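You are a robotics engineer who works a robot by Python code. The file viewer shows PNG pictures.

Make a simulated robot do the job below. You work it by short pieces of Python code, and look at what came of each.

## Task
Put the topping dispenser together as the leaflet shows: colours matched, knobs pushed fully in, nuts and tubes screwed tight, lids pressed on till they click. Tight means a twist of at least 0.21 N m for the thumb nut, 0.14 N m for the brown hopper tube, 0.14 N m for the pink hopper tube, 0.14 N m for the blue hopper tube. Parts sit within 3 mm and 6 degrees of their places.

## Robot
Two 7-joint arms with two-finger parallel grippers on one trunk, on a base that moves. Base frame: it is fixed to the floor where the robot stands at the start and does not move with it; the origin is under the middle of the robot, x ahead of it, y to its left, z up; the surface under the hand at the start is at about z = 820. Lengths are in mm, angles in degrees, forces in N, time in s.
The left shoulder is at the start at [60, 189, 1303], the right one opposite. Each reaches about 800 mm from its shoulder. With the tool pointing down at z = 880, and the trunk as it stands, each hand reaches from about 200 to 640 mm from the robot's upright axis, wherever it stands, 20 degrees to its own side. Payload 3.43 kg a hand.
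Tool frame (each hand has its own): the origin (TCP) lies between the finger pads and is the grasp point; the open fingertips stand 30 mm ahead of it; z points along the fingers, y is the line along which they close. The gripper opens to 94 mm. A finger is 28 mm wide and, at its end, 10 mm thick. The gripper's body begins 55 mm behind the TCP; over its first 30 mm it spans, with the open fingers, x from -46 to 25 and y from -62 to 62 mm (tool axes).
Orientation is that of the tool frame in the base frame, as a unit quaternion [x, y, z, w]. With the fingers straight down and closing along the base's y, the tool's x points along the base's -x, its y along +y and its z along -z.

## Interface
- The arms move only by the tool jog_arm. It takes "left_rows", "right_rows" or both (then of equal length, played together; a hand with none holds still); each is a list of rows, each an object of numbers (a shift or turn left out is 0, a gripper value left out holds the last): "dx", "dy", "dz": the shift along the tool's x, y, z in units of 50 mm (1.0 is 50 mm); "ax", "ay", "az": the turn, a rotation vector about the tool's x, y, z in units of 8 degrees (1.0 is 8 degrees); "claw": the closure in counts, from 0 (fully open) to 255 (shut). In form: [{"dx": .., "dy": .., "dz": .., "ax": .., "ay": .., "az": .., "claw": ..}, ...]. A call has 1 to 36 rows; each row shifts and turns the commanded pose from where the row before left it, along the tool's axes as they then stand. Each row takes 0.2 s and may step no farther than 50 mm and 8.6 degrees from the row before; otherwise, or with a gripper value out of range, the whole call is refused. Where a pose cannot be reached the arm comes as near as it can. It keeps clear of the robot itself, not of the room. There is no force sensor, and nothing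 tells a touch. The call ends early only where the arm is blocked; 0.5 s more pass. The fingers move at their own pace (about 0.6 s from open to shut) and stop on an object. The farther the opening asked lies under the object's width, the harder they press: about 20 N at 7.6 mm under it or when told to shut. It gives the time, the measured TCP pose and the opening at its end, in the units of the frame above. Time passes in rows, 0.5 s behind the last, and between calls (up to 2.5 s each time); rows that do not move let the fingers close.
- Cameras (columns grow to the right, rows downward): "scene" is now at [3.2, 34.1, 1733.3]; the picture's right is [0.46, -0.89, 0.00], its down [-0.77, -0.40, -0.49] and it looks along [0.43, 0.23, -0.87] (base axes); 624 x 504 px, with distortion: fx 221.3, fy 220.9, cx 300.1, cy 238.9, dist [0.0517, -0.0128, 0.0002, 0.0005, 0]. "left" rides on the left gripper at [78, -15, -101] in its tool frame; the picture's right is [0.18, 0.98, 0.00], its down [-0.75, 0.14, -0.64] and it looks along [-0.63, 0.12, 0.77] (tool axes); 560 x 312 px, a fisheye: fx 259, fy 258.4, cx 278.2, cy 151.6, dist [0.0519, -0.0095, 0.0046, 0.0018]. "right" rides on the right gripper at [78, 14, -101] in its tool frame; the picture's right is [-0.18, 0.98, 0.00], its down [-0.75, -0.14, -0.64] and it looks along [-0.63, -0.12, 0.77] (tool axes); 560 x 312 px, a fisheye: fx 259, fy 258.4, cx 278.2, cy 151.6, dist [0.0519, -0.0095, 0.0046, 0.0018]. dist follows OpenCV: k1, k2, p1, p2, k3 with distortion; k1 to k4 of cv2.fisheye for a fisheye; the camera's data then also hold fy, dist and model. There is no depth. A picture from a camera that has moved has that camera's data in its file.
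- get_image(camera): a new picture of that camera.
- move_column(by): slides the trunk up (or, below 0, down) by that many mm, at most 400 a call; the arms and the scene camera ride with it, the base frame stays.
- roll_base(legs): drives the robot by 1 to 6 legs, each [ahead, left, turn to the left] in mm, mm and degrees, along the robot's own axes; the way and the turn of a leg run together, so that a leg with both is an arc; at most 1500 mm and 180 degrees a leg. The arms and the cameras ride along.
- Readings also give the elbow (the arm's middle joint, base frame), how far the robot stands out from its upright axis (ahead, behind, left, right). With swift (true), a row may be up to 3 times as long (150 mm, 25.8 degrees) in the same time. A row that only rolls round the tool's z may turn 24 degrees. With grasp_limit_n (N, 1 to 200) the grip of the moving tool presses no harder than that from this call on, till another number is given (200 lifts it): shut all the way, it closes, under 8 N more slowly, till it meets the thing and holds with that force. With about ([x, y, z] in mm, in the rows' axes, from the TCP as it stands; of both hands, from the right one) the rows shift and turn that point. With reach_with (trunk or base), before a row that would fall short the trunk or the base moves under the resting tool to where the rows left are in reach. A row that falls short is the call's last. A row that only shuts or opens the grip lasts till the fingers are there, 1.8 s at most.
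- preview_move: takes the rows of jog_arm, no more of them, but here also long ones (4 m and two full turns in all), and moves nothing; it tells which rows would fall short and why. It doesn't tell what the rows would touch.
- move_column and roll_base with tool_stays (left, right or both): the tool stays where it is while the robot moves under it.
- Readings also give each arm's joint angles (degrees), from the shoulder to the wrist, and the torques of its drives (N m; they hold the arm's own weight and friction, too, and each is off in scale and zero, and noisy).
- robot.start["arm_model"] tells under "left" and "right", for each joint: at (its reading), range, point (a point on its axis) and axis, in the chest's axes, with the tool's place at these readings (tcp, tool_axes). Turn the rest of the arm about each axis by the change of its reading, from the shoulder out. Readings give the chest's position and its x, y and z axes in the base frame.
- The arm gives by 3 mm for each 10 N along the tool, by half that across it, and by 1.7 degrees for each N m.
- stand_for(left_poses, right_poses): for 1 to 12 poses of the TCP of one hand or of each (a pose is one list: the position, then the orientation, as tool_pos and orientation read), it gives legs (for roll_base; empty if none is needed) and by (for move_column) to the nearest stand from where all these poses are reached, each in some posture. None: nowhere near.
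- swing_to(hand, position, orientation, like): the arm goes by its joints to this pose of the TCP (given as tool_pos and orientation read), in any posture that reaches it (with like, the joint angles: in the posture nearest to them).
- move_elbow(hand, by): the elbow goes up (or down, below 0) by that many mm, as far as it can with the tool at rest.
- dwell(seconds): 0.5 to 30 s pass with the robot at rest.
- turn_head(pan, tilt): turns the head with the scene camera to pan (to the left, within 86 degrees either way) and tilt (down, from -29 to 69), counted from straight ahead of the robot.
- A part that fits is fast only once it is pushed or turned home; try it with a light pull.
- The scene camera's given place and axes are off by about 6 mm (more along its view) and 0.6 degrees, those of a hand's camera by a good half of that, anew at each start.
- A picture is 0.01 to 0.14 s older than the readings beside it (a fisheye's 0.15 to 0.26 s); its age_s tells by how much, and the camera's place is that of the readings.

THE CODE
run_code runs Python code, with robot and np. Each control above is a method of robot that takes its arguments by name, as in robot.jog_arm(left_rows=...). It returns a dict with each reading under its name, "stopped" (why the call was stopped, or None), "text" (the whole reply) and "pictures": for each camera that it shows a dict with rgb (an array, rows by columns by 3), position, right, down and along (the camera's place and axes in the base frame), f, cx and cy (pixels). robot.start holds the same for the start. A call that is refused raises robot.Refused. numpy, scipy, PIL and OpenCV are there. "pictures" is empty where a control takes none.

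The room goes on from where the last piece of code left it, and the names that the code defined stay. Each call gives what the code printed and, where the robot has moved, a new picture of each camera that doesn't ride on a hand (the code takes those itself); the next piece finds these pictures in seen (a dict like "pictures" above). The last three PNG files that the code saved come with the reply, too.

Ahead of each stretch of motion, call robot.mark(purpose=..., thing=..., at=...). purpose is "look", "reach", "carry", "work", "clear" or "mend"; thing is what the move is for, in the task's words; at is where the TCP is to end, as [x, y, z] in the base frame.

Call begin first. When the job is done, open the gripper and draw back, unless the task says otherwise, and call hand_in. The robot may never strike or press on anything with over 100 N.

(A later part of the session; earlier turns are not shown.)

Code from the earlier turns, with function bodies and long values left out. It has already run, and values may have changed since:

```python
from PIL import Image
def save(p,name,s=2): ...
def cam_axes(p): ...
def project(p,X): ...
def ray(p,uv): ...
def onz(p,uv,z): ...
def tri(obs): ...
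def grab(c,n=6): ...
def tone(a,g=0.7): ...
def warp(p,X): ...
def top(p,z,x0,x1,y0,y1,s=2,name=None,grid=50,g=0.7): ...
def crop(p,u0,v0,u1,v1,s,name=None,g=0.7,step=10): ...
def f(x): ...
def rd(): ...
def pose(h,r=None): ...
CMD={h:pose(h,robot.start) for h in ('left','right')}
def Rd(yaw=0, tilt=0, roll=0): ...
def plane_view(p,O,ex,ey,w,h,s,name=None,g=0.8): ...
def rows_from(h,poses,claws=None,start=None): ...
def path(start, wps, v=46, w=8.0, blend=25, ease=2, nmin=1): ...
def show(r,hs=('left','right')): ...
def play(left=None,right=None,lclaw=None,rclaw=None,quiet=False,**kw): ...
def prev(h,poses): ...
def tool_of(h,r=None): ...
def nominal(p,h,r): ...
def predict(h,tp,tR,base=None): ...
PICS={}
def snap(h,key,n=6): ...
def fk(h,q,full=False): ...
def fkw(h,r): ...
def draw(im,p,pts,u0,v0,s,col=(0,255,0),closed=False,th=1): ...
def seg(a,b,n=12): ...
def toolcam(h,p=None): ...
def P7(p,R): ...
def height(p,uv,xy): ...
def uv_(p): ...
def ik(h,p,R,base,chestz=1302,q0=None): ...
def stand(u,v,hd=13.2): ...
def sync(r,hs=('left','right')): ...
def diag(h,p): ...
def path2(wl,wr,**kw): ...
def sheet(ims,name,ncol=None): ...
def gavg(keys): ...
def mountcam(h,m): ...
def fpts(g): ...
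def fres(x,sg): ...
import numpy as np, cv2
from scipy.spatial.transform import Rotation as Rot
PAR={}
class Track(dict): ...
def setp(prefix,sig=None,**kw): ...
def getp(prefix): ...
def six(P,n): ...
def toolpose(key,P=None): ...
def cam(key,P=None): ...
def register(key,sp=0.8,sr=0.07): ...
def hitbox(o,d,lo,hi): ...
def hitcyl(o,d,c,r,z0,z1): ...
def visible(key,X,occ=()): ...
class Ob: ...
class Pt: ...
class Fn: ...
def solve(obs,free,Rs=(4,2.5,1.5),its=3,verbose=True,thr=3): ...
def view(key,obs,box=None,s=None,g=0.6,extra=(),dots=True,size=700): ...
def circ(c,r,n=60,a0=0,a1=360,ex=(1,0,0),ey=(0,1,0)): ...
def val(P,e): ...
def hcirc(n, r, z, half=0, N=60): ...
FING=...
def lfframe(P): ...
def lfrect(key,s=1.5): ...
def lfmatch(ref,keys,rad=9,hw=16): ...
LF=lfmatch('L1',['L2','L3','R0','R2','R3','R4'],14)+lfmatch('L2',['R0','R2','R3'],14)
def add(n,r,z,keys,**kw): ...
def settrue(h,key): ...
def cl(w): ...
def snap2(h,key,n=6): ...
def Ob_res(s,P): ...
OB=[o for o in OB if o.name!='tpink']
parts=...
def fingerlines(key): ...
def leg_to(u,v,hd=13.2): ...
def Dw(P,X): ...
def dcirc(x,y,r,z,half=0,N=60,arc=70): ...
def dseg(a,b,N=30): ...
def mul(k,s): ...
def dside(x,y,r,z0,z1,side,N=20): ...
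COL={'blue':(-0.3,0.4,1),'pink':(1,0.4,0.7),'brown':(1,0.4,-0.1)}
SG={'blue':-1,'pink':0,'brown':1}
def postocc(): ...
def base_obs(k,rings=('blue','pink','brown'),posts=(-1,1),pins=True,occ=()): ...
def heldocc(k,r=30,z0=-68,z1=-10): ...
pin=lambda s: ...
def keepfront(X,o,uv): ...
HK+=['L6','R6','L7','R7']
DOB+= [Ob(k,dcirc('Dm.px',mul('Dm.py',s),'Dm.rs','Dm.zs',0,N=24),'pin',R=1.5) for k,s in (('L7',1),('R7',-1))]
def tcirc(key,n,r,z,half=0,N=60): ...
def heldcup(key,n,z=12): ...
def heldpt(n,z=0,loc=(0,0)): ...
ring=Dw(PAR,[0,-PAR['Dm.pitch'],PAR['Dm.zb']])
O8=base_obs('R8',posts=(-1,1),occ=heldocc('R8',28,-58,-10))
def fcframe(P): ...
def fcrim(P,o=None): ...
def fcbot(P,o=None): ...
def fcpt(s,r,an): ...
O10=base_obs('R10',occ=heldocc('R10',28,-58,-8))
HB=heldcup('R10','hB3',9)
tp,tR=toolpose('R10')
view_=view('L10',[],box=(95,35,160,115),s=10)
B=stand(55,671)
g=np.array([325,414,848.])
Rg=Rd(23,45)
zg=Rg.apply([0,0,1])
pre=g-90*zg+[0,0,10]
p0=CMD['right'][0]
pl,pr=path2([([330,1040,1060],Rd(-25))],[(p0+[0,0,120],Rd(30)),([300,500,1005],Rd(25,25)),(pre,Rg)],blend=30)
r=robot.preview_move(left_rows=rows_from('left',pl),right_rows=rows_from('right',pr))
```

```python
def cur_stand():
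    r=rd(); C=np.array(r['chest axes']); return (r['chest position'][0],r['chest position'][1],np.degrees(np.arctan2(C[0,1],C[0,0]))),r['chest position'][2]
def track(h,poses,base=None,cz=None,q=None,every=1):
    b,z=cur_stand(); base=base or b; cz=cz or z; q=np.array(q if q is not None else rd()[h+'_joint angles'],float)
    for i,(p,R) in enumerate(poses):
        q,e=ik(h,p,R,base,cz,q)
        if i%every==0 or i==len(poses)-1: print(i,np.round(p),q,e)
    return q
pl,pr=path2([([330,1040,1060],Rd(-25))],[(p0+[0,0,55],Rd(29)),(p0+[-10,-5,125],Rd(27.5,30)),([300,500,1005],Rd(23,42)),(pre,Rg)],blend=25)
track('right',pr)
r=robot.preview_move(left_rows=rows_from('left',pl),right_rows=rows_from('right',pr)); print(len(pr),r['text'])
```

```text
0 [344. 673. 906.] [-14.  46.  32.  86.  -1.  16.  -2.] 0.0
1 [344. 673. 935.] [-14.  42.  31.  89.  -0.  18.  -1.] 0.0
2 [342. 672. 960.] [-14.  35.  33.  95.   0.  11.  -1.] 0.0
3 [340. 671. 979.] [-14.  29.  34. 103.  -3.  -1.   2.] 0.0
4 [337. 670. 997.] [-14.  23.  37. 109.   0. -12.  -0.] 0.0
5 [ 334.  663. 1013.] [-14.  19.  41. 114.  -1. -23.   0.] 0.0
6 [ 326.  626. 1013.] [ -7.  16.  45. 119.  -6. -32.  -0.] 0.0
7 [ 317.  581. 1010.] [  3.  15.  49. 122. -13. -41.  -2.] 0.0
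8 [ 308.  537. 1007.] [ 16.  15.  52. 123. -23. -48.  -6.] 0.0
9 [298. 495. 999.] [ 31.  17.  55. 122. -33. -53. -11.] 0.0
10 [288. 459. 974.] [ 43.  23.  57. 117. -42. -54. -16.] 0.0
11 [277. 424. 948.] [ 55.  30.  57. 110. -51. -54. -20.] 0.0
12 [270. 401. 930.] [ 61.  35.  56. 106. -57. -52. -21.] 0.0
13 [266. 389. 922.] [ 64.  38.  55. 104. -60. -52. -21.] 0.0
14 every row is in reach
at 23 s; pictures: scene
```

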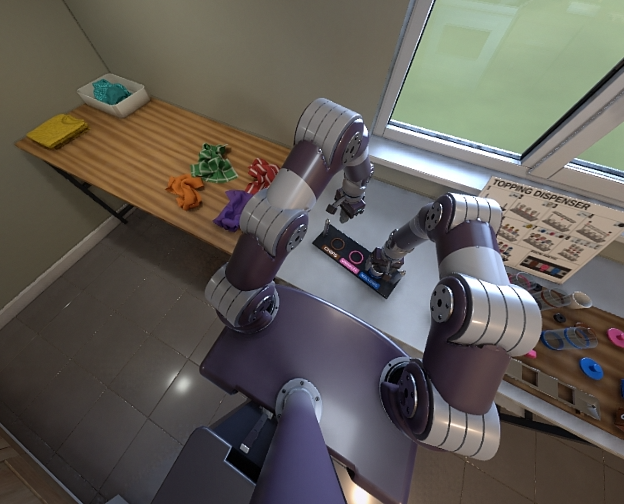

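```python
robot.mark(purpose='mend',thing='fallen cup',at=list(map(float,pre)))
r=play(left=pl,right=pr,lclaw=0,rclaw=[None]*7+[0])
snap2('right','R11');snap2('left','L11');snap2('scene','S11')
sheet([view('R11',[],box=(0,0,560,210),s=3,extra=[fcrim(PAR),fcbot(PAR)]),view('L11',[],box=(0,0,560,210),s=3)],'a.png',1)
```

```text
t 26.2 stopped None base [-101.4, 664.1, 13.3] chest [-98.7, 664.8, 1256.9]
left [ 329.6 1038.  1059.8] err [-0.4 -2.  -0.2] rot [ 0.06 -0.25 -0.07] w 94.1 q [10.0, 46.9, -2.8, 97.2, 0.1, 38.5, -48.2] tq [-0.11, -13.08, -8.9, -4.35, 0.1, -0.09, 0.09]
right [265.1 388.7 921.2] err [-1.3 -0.4 -0.4] rot [ 0.28  0.3  -0.  ] w 93.6 q [64.7, 24.5, 75.2, 89.2, -67.0, -47.7, -11.1] tq [-2.12, -5.49, -5.32, -0.92, 0.12, -0.71, -0.01]
R11 tool-cmd [-1.3 -0.4 -0.4] camtcp-cmd [-0.1 -1.6 -0.7] fk-cmd [-2.6 -1.6  0.4]
L11 tool-cmd [-0.4 -2.  -0.2] camtcp-cmd [ 0.7 -2.8  1.3] fk-cmd [-2.6 -3.   1.7]
at 26 s; pictures: scene, a.png
```

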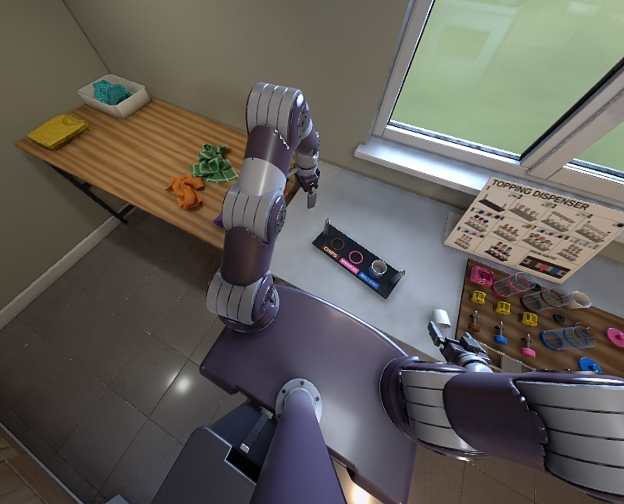

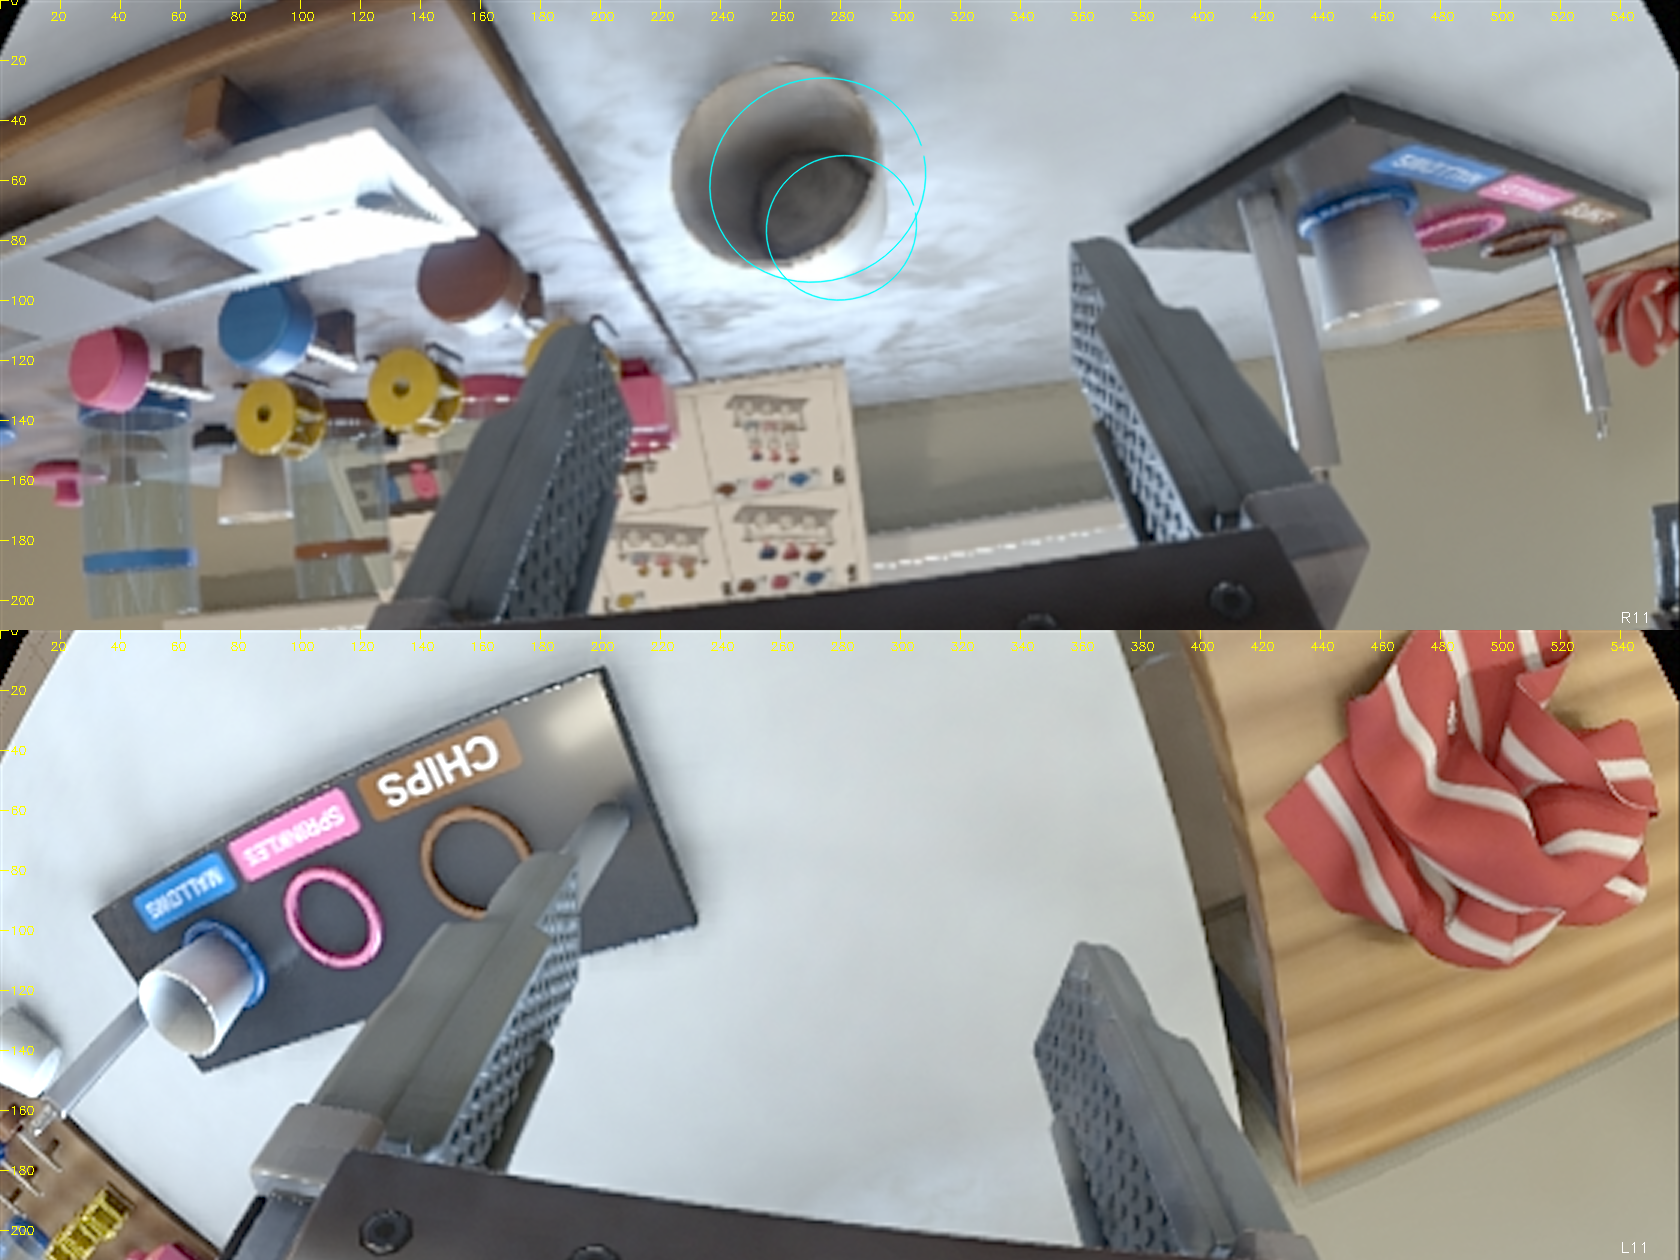

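```python
setp('cup',zb=(830.5,1.5)); PAR['cup.rb']=22.3
CH=lambda P:P['cup.z']-P['cup.zb']
def fcframe(P):
    a=np.radians(P['fc.yaw']); t=np.arctan((P['cup.r']-P['cup.rb'])/CH(P)); ax=np.array([np.cos(a)*np.cos(t),np.sin(a)*np.cos(t),-np.sin(t)]); ey=np.array([-np.sin(a),np.cos(a),0]); ez=np.cross(ax,ey)
    return np.array([P['fc.x'],P['fc.y'],P['fc.zt']+P['cup.r']*np.cos(t)]),ax,ey,ez
def fcc(s,r,a0=0,a1=354,N=60):
    def f(P,o=None): c,ax,ey,ez=fcframe(P); return circ(c+s*CH(P)*ax,P[r],N,a0,a1,ey,ez)
    return f
setp('fc',x=(311,20),y=(398,20),yaw=(28,20),zt=(822,2))
FO=[Ob('R11',fcc(0,'cup.r'),'fc'),Ob('R11',fcc(1,'cup.rb',10,110,24),'fc'),Ob('L7',fcc(1,'cup.rb'),'fc'),Ob('L7',fcc(0,'cup.r',-30,80,24),'fc')]
solve(FO,['fc'],Rs=(7,4,3,2))
setp('cupP',x=345.5,y=673.3)
zc=lambda P:P['Dm.zb']+CH(P)
PO=[Ob('L11',hcirc('cupP','cup.r',zc),'cupP',pol=(1,1,1)),Ob('R11',hcirc('cupP','cup.r',zc,-1),'cupP',pol=(1,1,1)),Ob('R10',hcirc('cupP','cup.r',zc),'cupP',pol=(1,1,1))]
for o in PO: o.bias='bias.cup'
occP=[((345.5,673.3),28,835,885)]
O11=base_obs('L11',occ=occP,pins=False)+base_obs('R11',rings=('pink',),occ=occP,pins=False)
O11=[o for o in O11 if not(o.key=='R11' and o.name in('back','ringi'))]
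HK+=['R8','R10','R11','L11']; DOB+=O8+O10+O11+PO
parts+=['cupP','fc']
solve(OB+LF+FING+DOB+FO,parts+HK+['mleft','mright','g','lf','D','Dm'],Rs=(3,2,1.5),verbose=False)
for n in ('cup','fc','cupP','D','Dm','R11','mleft','mright'): print(n,getp(n))
sheet([view('R11',FO,size=600),view('L7',FO,size=600),view('R11',DOB,box=(370,20,560,170),s=4),view('L11',DOB,box=(20,0,240,160),s=3.5)],'a.png',2)
```

```text
fc x=312.92(0.19) y=395.29(0.10) yaw=29.39(0.30) zt=817.79(0.12)
cup {'r': np.float64(27.52), 'z': np.float64(880.27), 'rb': np.float64(22.92), 'zb': np.float64(832.91)}
fc {'x': np.float64(314.39), 'y': np.float64(395.5), 'yaw': np.float64(30.16), 'zt': np.float64(817.8)}
cupP {'x': np.float64(347.14), 'y': np.float64(673.28)}
D {'x': np.float64(345.31), 'y': np.float64(767.9), 'yaw': np.float64(-0.48)}
Dm {'pitch': np.float64(95.3), 'ro': np.float64(28.75), 'ri': np.float64(24.02), 'zr': np.float64(837.26), 'zb': np.float64(835.49), 'py': np.float64(164.84), 'px': np.float64(-0.25), 'rp': np.float64(8.9), 'zp': np.float64(945.24), 'rs': np.float64(3.73), 'zs': np.float64(960.96), 'hx': np.float64(61.33), 'hx2': np.float64(65.0), 'hy': np.float64(191.05)}
R11 {'x': np.float64(-1.6), 'y': np.float64(0.21), 'z': np.float64(1.53), 'a': np.float64(-0.03), 'b': np.float64(-0.0), 'c': np.float64(-0.13)}
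mleft {'x': np.float64(-2.2), 'y': np.float64(3.5), 'z': np.float64(2.11), 'a': np.float64(0.01), 'b': np.float64(0.06), 'c': np.float64(-0.0)}
mright {'x': np.float64(2.42), 'y': np.float64(-0.66), 'z': np.float64(-2.02), 'a': np.float64(-0.16), 'b': np.float64(-0.07), 'c': np.float64(-0.2)}
at 26 s; pictures: a.png
```

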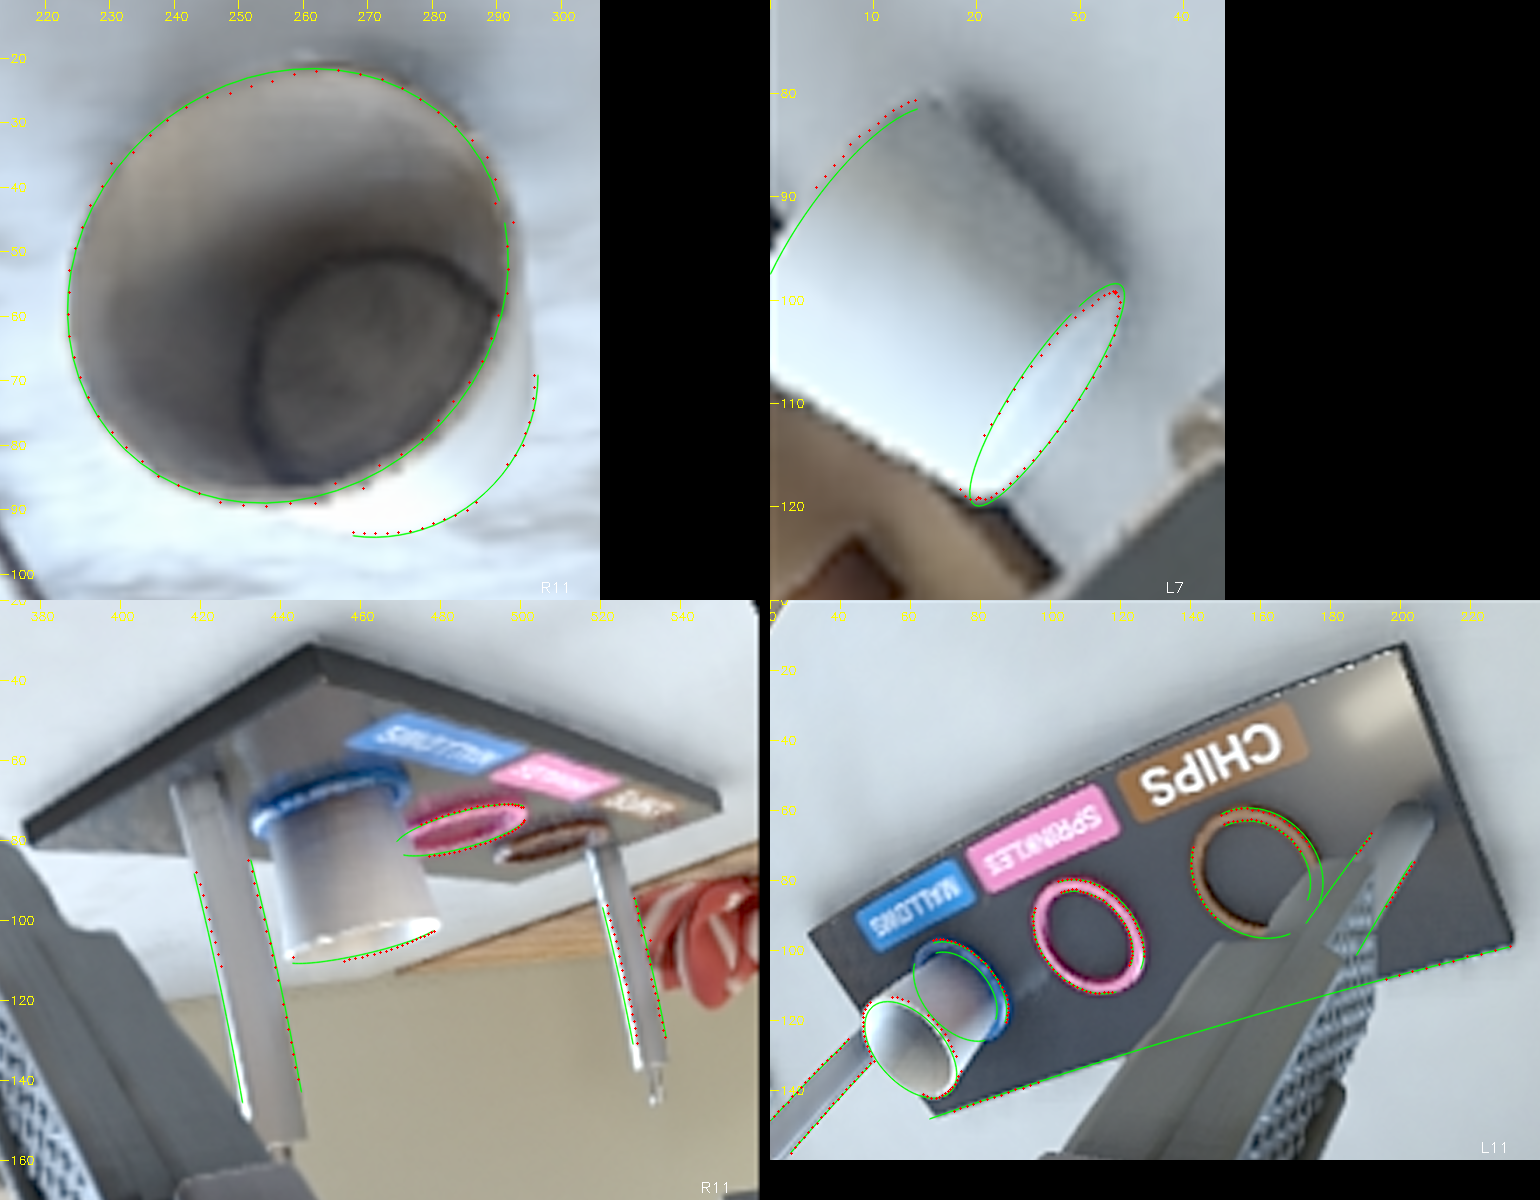

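```python
setp('Dm',l0=(-57,4),l1=(-34,4),lw=(44,3),zt=(819,3),zb=(832,3),hx2=(62,3),hy=(187,4),zo=(835,3))
def label_obs(k,cs=('blue','pink','brown'),occ=()):
    out=[]; oc=list(occ)+postocc()
    for c in cs:
        y=lambda t,c=c:(lambda P:P['Dm.pitch']*SG[c]+t*P['Dm.lw']); x=lambda t:(lambda P:P['Dm.l0']+t*(P['Dm.l1']-P['Dm.l0']))
        for a,b in (((x(0),y(.85)),(x(0),y(-.85))),((x(.2),y(-1)),(x(.8),y(-1))),((x(1),y(-.85)),(x(1),y(.85))),((x(.8),y(1)),(x(.2),y(1)))):
            out.append(Ob(k,dseg((*a,'Dm.zb'),(*b,'Dm.zb'),20 if a[0](PAR)==b[0](PAR) else 6),'label',occ=oc,pol=COL[c]))
    return out
def base_obs(k,rings=('blue','pink','brown'),posts=(-1,1),pins=True,occ=(),labels=('blue','pink','brown'),back=True):
    out=label_obs(k,labels,occ); oc=list(occ)+postocc()
    for c in rings:
        out.append(Ob(k,dcirc(0,mul('Dm.pitch',SG[c]),'Dm.ro','Dm.zr',-1),'ring',occ=oc,pol=COL[c]))
        out.append(Ob(k,dcirc(0,mul('Dm.pitch',SG[c]),'Dm.ri','Dm.zr',1),'ringi',occ=oc,pol=-np.array(COL[c])))
    if back: out.append(Ob(k,dseg(('Dm.hx',mul('Dm.hy',-.97),'Dm.zb'),('Dm.hx',mul('Dm.hy',.97),'Dm.zb'),60),'back',occ=oc,pol=(-1,-1,-1)))
    for s in posts:
        if pins: out.append(Ob(k,dcirc('Dm.px',mul('Dm.py',s),'Dm.rp','Dm.zp',1,N=40,arc=80),'post',occ=occ))
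        for sd in(-1,1): out.append(Ob(k,dside('Dm.px',mul('Dm.py',s),'Dm.rp',860,930,sd),'postside',occ=occ))
    return out
DOB=base_obs('L0')+base_obs('L7',occ=heldocc('R7',45,-68,60))+base_obs('R7',occ=heldocc('R7',27))+base_obs('R8',occ=heldocc('R8',28,-62,-10))+base_obs('R10',occ=occP)+base_obs('L11',occ=occP,pins=False)+base_obs('R11',rings=(),occ=occP,pins=False,back=False,labels=('blue','pink'))
DOB+= [Ob(k,dcirc('Dm.px',mul('Dm.py',s),'Dm.rs','Dm.zs',0,N=24),'pin',R=1.5) for k,s in (('L7',1),('R7',-1))]
DOB+=[Ob('R11',dseg((mul('Dm.hx2',-1),mul('Dm.hy',.95),'Dm.zt'),(mul('Dm.hx2',-1),mul('Dm.hy',-.98),'Dm.zt')),'foot',pol=(-1,-1,-1)),Ob('R11',dseg((mul('Dm.hx2',-.95),mul('Dm.hy',-1),'Dm.zt'),(mul('Dm.hx',.95),mul('Dm.hy',-1),'Dm.zt')),'foot',pol=(-1,-1,-1)),
      Pt('R11',lambda P:Dw(P,[P['Dm.hx'],-P['Dm.hy'],P['Dm.zb']]),(378,81),0.7),Pt('R11',lambda P:Dw(P,[-P['Dm.hx2'],-P['Dm.hy'],P['Dm.zb']]),(450.3,38.8),0.7),Pt('R11',lambda P:Dw(P,[P['Dm.px'],P['Dm.py'],P['Dm.zs']]),(534,146.3),0.5),Fn(lambda P:np.array([(P['fc.zt']-P['Dm.zt'])/0.3]))]
solve(DOB,['Dm.l0','Dm.l1','Dm.lw','Dm.zt','Dm.hy','Dm.hx2'],Rs=(7,4,3))
setp('cupP',z=(884,3)); 
PO=[Ob('L11',hcirc('cupP','cup.r','cupP.z',-1),'cupP',pol=(1,1,1)),Ob('R11',hcirc('cupP','cup.r','cupP.z',-1),'cupP',pol=(1,1,1)),Ob('R10',hcirc('cupP','cup.r','cupP.z'),'cupP',pol=(1,1,1))]
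for o in PO: o.bias='bias.cup'
solve(OB+LF+FING+DOB+FO+PO,parts+HK+['mleft','mright','g','lf','D','Dm'],Rs=(3,2,1.5),verbose=False)
def getp(prefix): return ' '.join('%s=%.2f'%(k[len(prefix)+1:],v) for k,v in PAR.items() if k.startswith(prefix+'.'))
for n in ('cup','fc','cupP','D','Dm','R11','R10','L11','mleft','mright'): print(n,getp(n))
sheet([view('R11',DOB+PO,box=(370,20,560,170),s=4),view('R8',DOB,box=(130,0,560,200),s=2.5)],'a.png',2)
```

```text
Dm.l0 =-60.11(0.03)
Dm.l1 =-36.04(0.03)
Dm.lw =43.10(0.05)
Dm.zt =818.18(0.28)
Dm.hy =178.27(0.61)
Dm.hx2 =61.01(0.38)
cup r=27.45 z=880.46 rb=22.76 zb=832.64
fc x=314.24 y=395.15 yaw=30.16 zt=818.12
cupP x=346.67 y=673.31 z=882.98
D x=345.44 y=768.04 yaw=-0.47
Dm pitch=95.23 ro=28.70 ri=24.12 zr=837.34 zb=832.35 py=165.27 px=-0.19 rp=8.97 zp=944.83 rs=3.73 zs=960.56 hx=62.99 hx2=60.82 hy=178.29 l0=-60.42 l1=-36.42 lw=43.07 zt=818.34 zo=835.00
R11 x=-1.27 y=-0.21 z=1.57 a=0.01 b=-0.02 c=-0.06
R10 x=0.49 y=0.10 z=-0.01 a=-0.02 b=-0.01 c=0.06
L11 x=-0.51 y=0.97 z=-0.32 a=-0.01 b=0.02 c=0.15
mleft x=-2.13 y=3.47 z=2.12 a=-0.01 b=0.02 c=0.01
mright x=2.40 y=-0.66 z=-2.08 a=-0.20 b=-0.05 c=-0.14
at 26 s; pictures: none, as the robot has not moved
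```

```python
setp('cup',zb=(830.4,0.3)); PAR['cup.rb']=22.2
c,ax,ey,ez=fcframe(PAR); Rg=Rd(PAR['fc.yaw'],45); zg=Rg.apply([0,0,1]); gp=c+13*ax; tg=gp-16*zg; print(c,tg)
settrue('right','R11')
ps=path(CMD['right'],[(tg-45*zg,Rg),(tg,Rg)],v=28,blend=15)
prev('right',ps)
robot.mark(purpose='mend',thing='fallen cup',at=list(map(float,tg)))
r=play(right=ps+[ps[-1]],rclaw=[cl(80)]+[None]*(len(ps)-1)+[255])
snap2('right','R12')
tp,tR=toolpose('R12'); loc=tR.inv().apply(c-tp); print(loc,tR.inv().apply(ax))
setp('hA',x=(loc[0],4),y=(0,2),z=(loc[2],4),a=(0,3),b=(-39.3,4))
HA=[Ob('R12',tcirc('R12','hA','cup.r',0))]; solve(HA,['hA'],Rs=(6,4,2))
sheet([view('R12',HA,box=(130,30,430,220),s=4.5,extra=[tcirc('R12','hA','cup.rb',50)(PAR,None)])],'a.png')
```

```text
[314.24489323 395.14871946 845.42274456] [315.64146993 395.96033332 855.37956554]
settrue right [-1.98 -1.22  1.01] [ 0.25  0.35 -0.07]
every row is in reach
t 28.8 stopped None base [-101.4, 664.1, 13.3] chest [-98.3, 664.9, 1256.8]
right [315.6 397.3 853.4] err [-0.   1.3 -2. ] rot [-0.06  0.04 -0.06] w 54.7 q [55.6, 45.0, 69.3, 70.7, -67.8, -46.7, -6.8] tq [-2.11, -6.95, -5.37, -1.86, 0.15, -0.81, 0.04]
R12 tool-cmd [-0.   1.3 -2. ] camtcp-cmd [ 0.6  1.  -2.2] fk-cmd [-1.1 -1.2 -1.2]
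[ 7.28450766 -0.86618763  3.8567733 ] [-0.6303615   0.00318216  0.77629521]
hA x=8.01(0.29) y=0.30(0.13) z=2.74(0.26) a=0.94(1.04) b=-46.80(1.14)
at 29 s; pictures: scene, a.png
```

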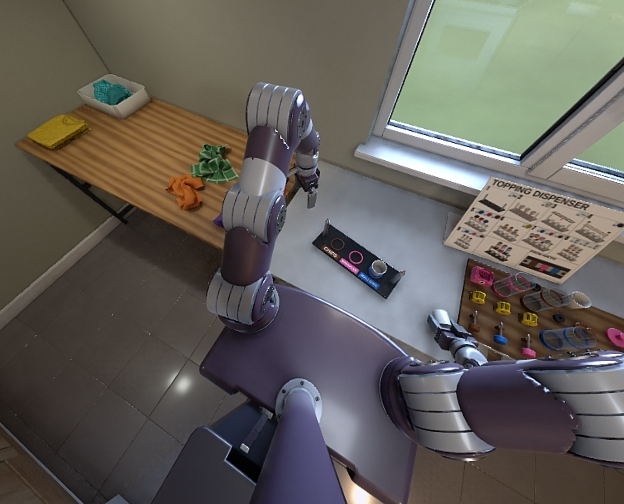

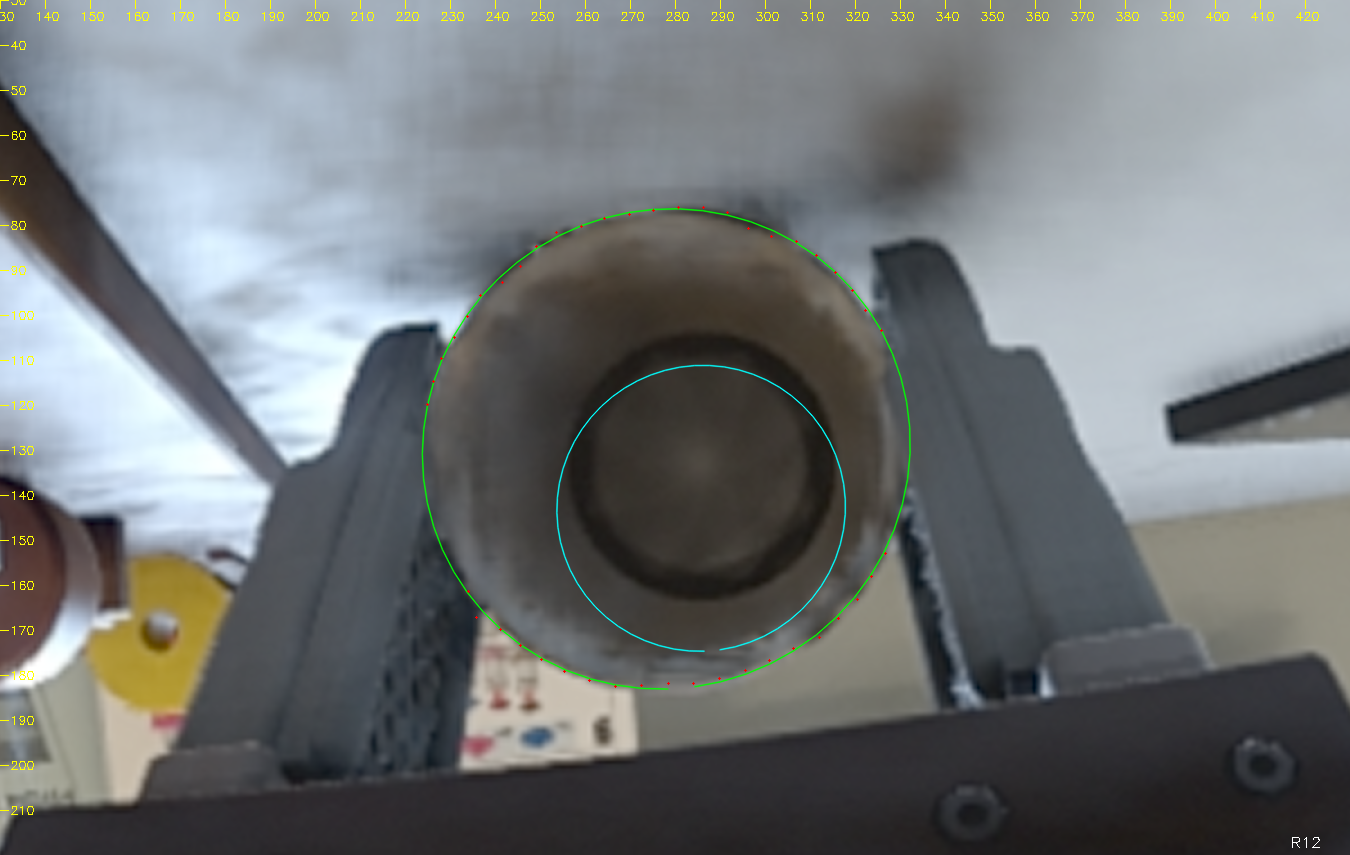

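```python
setp('cupi',r=(20.3,1),d=(48,0.5))
def heldcup2(key,n):
    o=[Ob(key,tcirc(key,n,'cup.r',0)),Ob(key,tcirc(key,n,'cupi.r','cupi.d'),pol=(-1,-1,-1))]; solve(o,[n,'cupi'],Rs=(5,3,2)); return o
PAR['hA.b']=-41; HA=heldcup2('R12','hA')
def upright(n,phi):
    Q=Rot.from_rotvec(np.radians([PAR[n+'.a'],PAR[n+'.b'],0])); return Rd(phi+180)*Q.inv()
Rp=upright('hA',-10); print(Rp.apply([0,0,1]),Rp.apply([1,0,0]))
ringb=Dw(PAR,[0,PAR['Dm.pitch'],PAR['Dm.zb']]); seat=ringb-Rp.apply(heldpt('hA',50)); print(seat)
p0,R0_=CMD['right']
def rolled(yaw,tilt,roll): return Rd(yaw,tilt)*Rot.from_euler('z',roll,degrees=True)
wps=[(p0+[0,0,90],R0_),([310,470,1020],rolled(22,43,-35)),([310,680,1030],rolled(3,41,-120)),(seat+[0,0,110],Rp),(seat+[0,0,25],Rp)]
ps=path(CMD['right'],wps,v=34,w=7.5,blend=30,ease=3); print(len(ps)); track('right',ps,every=3)
prev('right',ps[:36])
sheet([view('R12',HA,box=(200,60,360,200),s=4)],'a.png')
```

```text
hA x=6.81(0.13) y=0.06(0.09) z=3.11(0.18) a=-0.76(0.15) b=-39.07(0.12)
cupi r=20.54(0.08) d=47.98(0.50)
[ 0.6228001  -0.09744899 -0.77628843] [ 0.76382668 -0.13907146  0.63026021]
[339.0898734  864.58169538 880.47261069]
29
0 [316. 396. 864.] [ 55.  43.  69.  73. -68. -47.  -6.] 0.0
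3 [315. 398. 936.] [ 55.  26.  68.  88. -70. -46.  -3.] 0.0
6 [312. 447. 997.] [ 43.   3.  75. 101. -56. -43. -23.] 0.0
9 [ 310.  507. 1022.] [ 23. -15.  82. 107. -33. -36. -44.] 0.0
12 [ 310.  571. 1025.] [ -2. -16.  81. 107.   2. -31. -76.] 0.0
15 [ 310.  636. 1028.] [ -22.   -4.   70.  107.   34.  -33. -109.] 0.0
18 [ 314.  705. 1025.] [ -36.   13.   54.  104.   58.  -34. -140.] 0.0
21 [ 327.  786. 1007.] [ -44.   52.    0.  116.   74.  -34. -171.] 0.0
24 [338. 859. 983.] [ -46.   67.  -12.  116.   58.  -37. -171.] 54.6
27 [339. 865. 914.] [ -47.   78.  -12.  106.   59.  -37. -171.] 48.3
28 [339. 865. 905.] [ -47.   79.  -12.  105.   59.  -37. -171.] 47.7
right hand would fall short: row 23, 24, 25 (row 23: joint 7 at its end (1 is at the shoulder); short by 25.0 mm and 6.0 degrees; another posture of the arm reaches the last pose; with reach_with the robot looks for a place from which the rows are in reach)
at 29 s; pictures: scene, a.png
```

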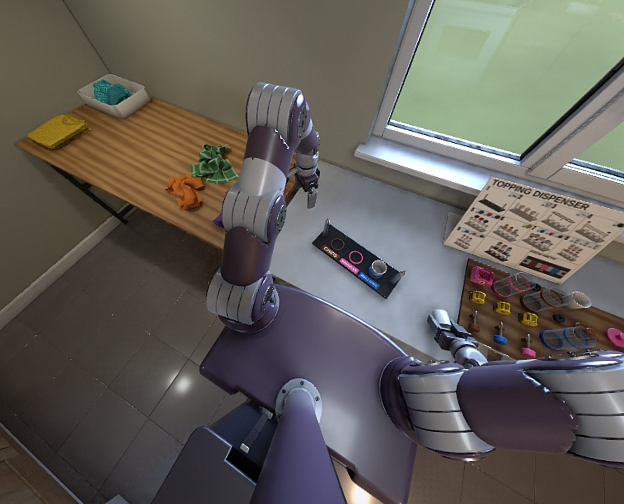

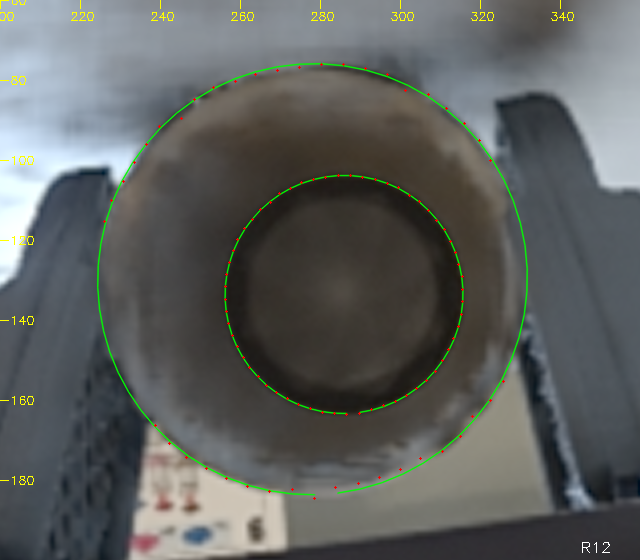

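```python
wps=[(p0+[0,0,90],R0_),([320,470,1015],rolled(22,43,35)),([330,680,1025],rolled(3,41,120)),(seat+[0,0,115],Rp),(seat+[0,0,25],Rp)]
ps=path(CMD['right'],wps,v=34,w=7.5,blend=30,ease=3); print(len(ps)); track('right',ps,every=3)
r=prev('right',ps[:36])
if 'every row' in r['text']:
    robot.mark(purpose='carry',thing='cup',at=list(map(float,seat)))
    r=play(right=ps)
    snap2('right','R13');snap2('left','L13')
    HA=heldcup2('R13','hA')
    sheet([view('R13',HA,box=(0,0,560,210),s=3),view('L13',[],box=(0,0,560,210),s=3)],'a.png',1)
```

```text
37
0 [316. 396. 864.] [ 55.  43.  69.  73. -68. -47.  -6.] 0.0
3 [316. 398. 936.] [ 55.  26.  68.  88. -70. -46.  -3.] 0.0
6 [318. 433. 980.] [ 46.  15.  66. 102. -56. -46.  14.] 0.0
9 [ 320.  474. 1014.] [ 34.   7.  63. 113. -40. -45.  33.] 0.0
12 [ 322.  520. 1017.] [ 18.   6.  64. 116. -20. -50.  52.] 0.0
15 [ 325.  567. 1020.] [  0.   6.  63. 116.   0. -50.  74.] 0.0
18 [ 327.  614. 1022.] [-15.   7.  61. 113.  20. -45.  93.] 0.0
21 [ 329.  660. 1024.] [-26.  10.  57. 107.  39. -38. 107.] 0.0
24 [ 332.  714. 1020.] [-35.  17.  52. 100.  59. -35. 117.] 0.0
27 [ 335.  772. 1010.] [-42.  27.  46.  90.  80. -35. 123.] 0.0
30 [ 337.  829. 1001.] [-47.  38.  38.  79. 100. -37. 128.] 0.0
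33 [339. 865. 956.] [-49.  51.  34.  67. 108. -39. 135.] 0.0
36 [339. 865. 905.] [-49.  60.  34.  60. 105. -38. 138.] 0.0
every row is in reach
t 37.5 stopped None base [-101.4, 664.1, 13.3] chest [-96.9, 667.2, 1254.0]
right [337.9 864.9 902.8] err [-1.2  0.3 -2.7] rot [-0.27 -0.15  0.28] w 54.7 q [-48.7, 58.4, 36.2, 59.4, 104.2, -38.1, 138.7] tq [-2.34, -11.45, -8.15, -5.24, -0.23, -0.46, 0.02]
R13 tool-cmd [-1.2  0.3 -2.7] camtcp-cmd [-0.1  0.3 -2.3] fk-cmd [-0.1 -1.4 -2.2]
L13 tool-cmd [-1.6 -0.5 -0.5] camtcp-cmd [ 0.5 -1.3 -0.4] fk-cmd [-2.  -1.3 -0.1]
hA x=7.27(0.11) y=0.17(0.08) z=3.14(0.16) a=-0.42(0.27) b=-38.92(0.20)
cupi r=21.04(0.15) d=47.97(0.50)
at 37 s; pictures: scene, a.png
```

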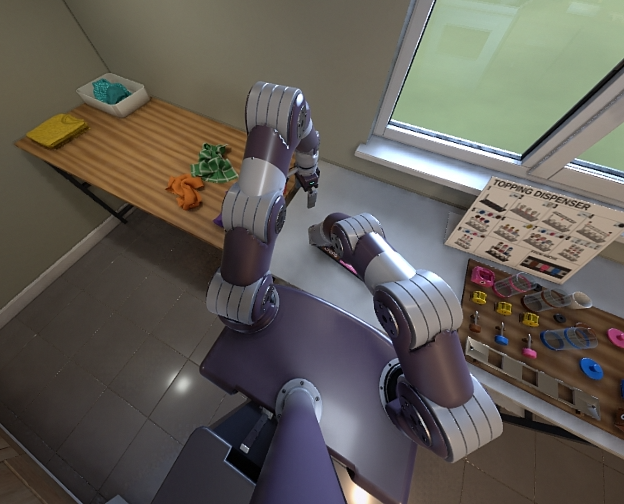

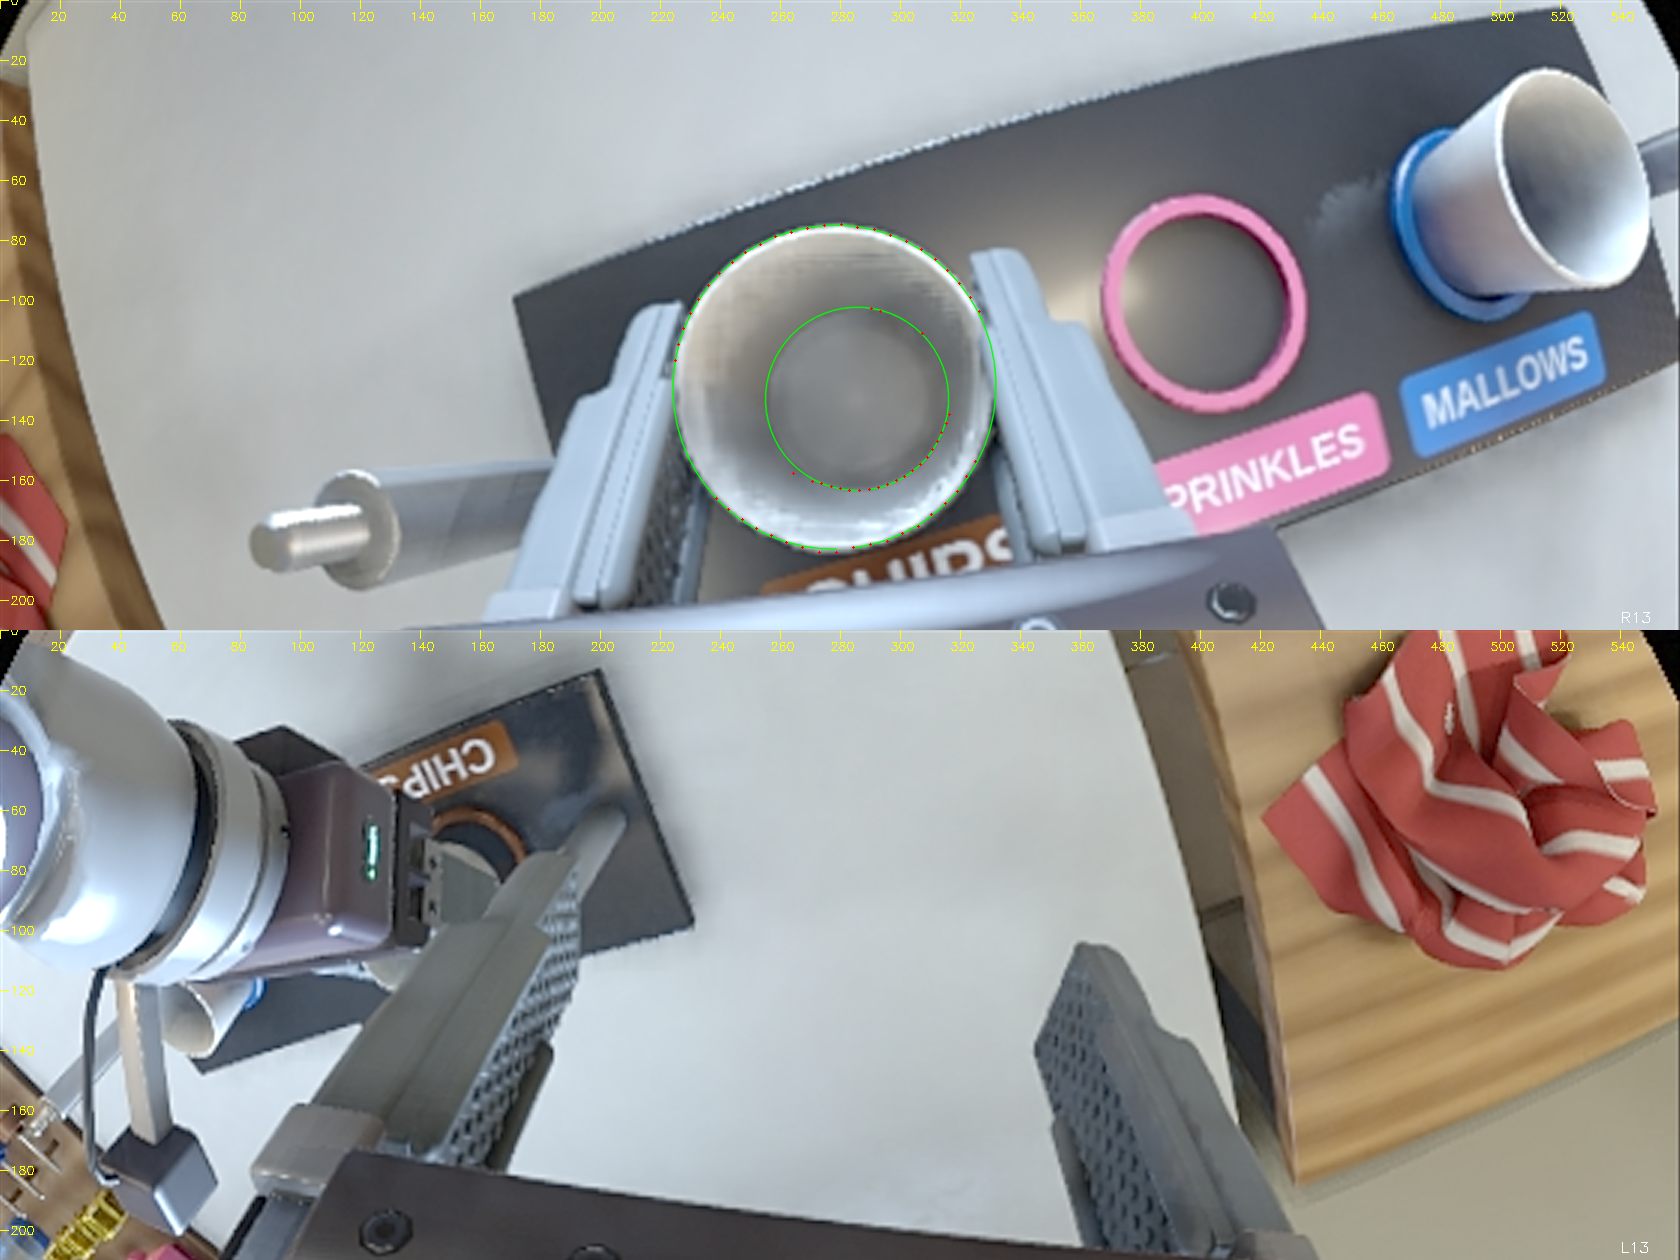

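```python
def rep(key,n,z,target,loc=(0,0)):
    tp,tR=toolpose(key); h=PICS[key]['hand']; e=tp+tR.apply(heldpt(n,z,loc))-target
    Q=Rot.from_rotvec(np.radians([PAR[n+'.a'],PAR[n+'.b'],0])); axw=(tR*Q).apply([0,0,1])
    print(key,'part-target',np.round(e,2),'axis lean deg',np.round(np.degrees(axw[:2]),2),'true-cmd',np.round(tp-PICS[key]['cmd'][0],2)); return e
O13=base_obs('R13',rings=('pink',),occ=occP+heldocc('R13',35,-50,5))+[Ob('R13',dcirc('Dm.px',mul('Dm.py',1),'Dm.rs','Dm.zs',0,N=24),'pin',R=1.5)]
solve(O13,['R13'],Rs=(5,3,2))
e=rep('R13','hA',50,ringb)
tq0=np.array(rd()['right_joint torques'])
tgt=CMD['right'][0]-e+[0,0,-0.3]
r=play(right=path(CMD['right'],[(tgt+[0,0,9],Rp),(tgt,Rp)],v=9,ease=1,blend=4))
snap2('right','R14'); O14=base_obs('R14',rings=('pink',),occ=occP+heldocc('R14',35,-50,5)); solve(O14,['R14'],Rs=(4,3,2)); HA=heldcup2('R14','hA'); e=rep('R14','hA',50,ringb)
print(np.array(rd()['right_joint torques'])-tq0)
sheet([view('R13',O13,box=(0,0,560,210),s=3),view('R14',O14+HA,box=(0,0,560,210),s=3)],'a.png',1)
```

```text
R13 x=1.27(0.05) y=-0.62(0.10) z=2.10(0.11) a=0.07(0.05) b=0.06(0.04) c=-0.09(0.02)
R13 part-target [ 1.28 -0.36 24.87] axis lean deg [0.33 0.12] true-cmd [ 0.64 -0.32 -0.41]
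t 38.5 stopped None base [-101.4, 664.1, 13.3] chest [-98.8, 665.7, 1254.3]
right [337.9 865.7 882. ] err [0.1 0.8 1.7] rot [-0.11 -0.38  0.11] w 54.7 q [-48.8, 62.7, 35.8, 55.9, 103.3, -38.2, 140.0] tq [-3.36, -6.6, -5.59, -2.92, 0.41, 1.26, -0.04]
R14 tool-cmd [0.1 0.8 1.7] camtcp-cmd [0.9 1.2 1.8] fk-cmd [ 0.3 -1.6  2.9]
R14 x=0.94(0.03) y=-0.46(0.08) z=0.62(0.09) a=0.00(0.05) b=0.27(0.04) c=0.07(0.02)
hA x=7.36(0.11) y=0.21(0.08) z=2.98(0.15) a=-0.56(0.27) b=-39.16(0.18)
cupi r=20.90(0.14) d=47.98(0.50)
R14 part-target [0.63 0.84 2.68] axis lean deg [0.17 0.18] true-cmd [1.45 0.5  2.38]
[-1.02  4.85  2.56  2.32  0.64  1.72 -0.06]
at 38 s; pictures: scene, a.png
```

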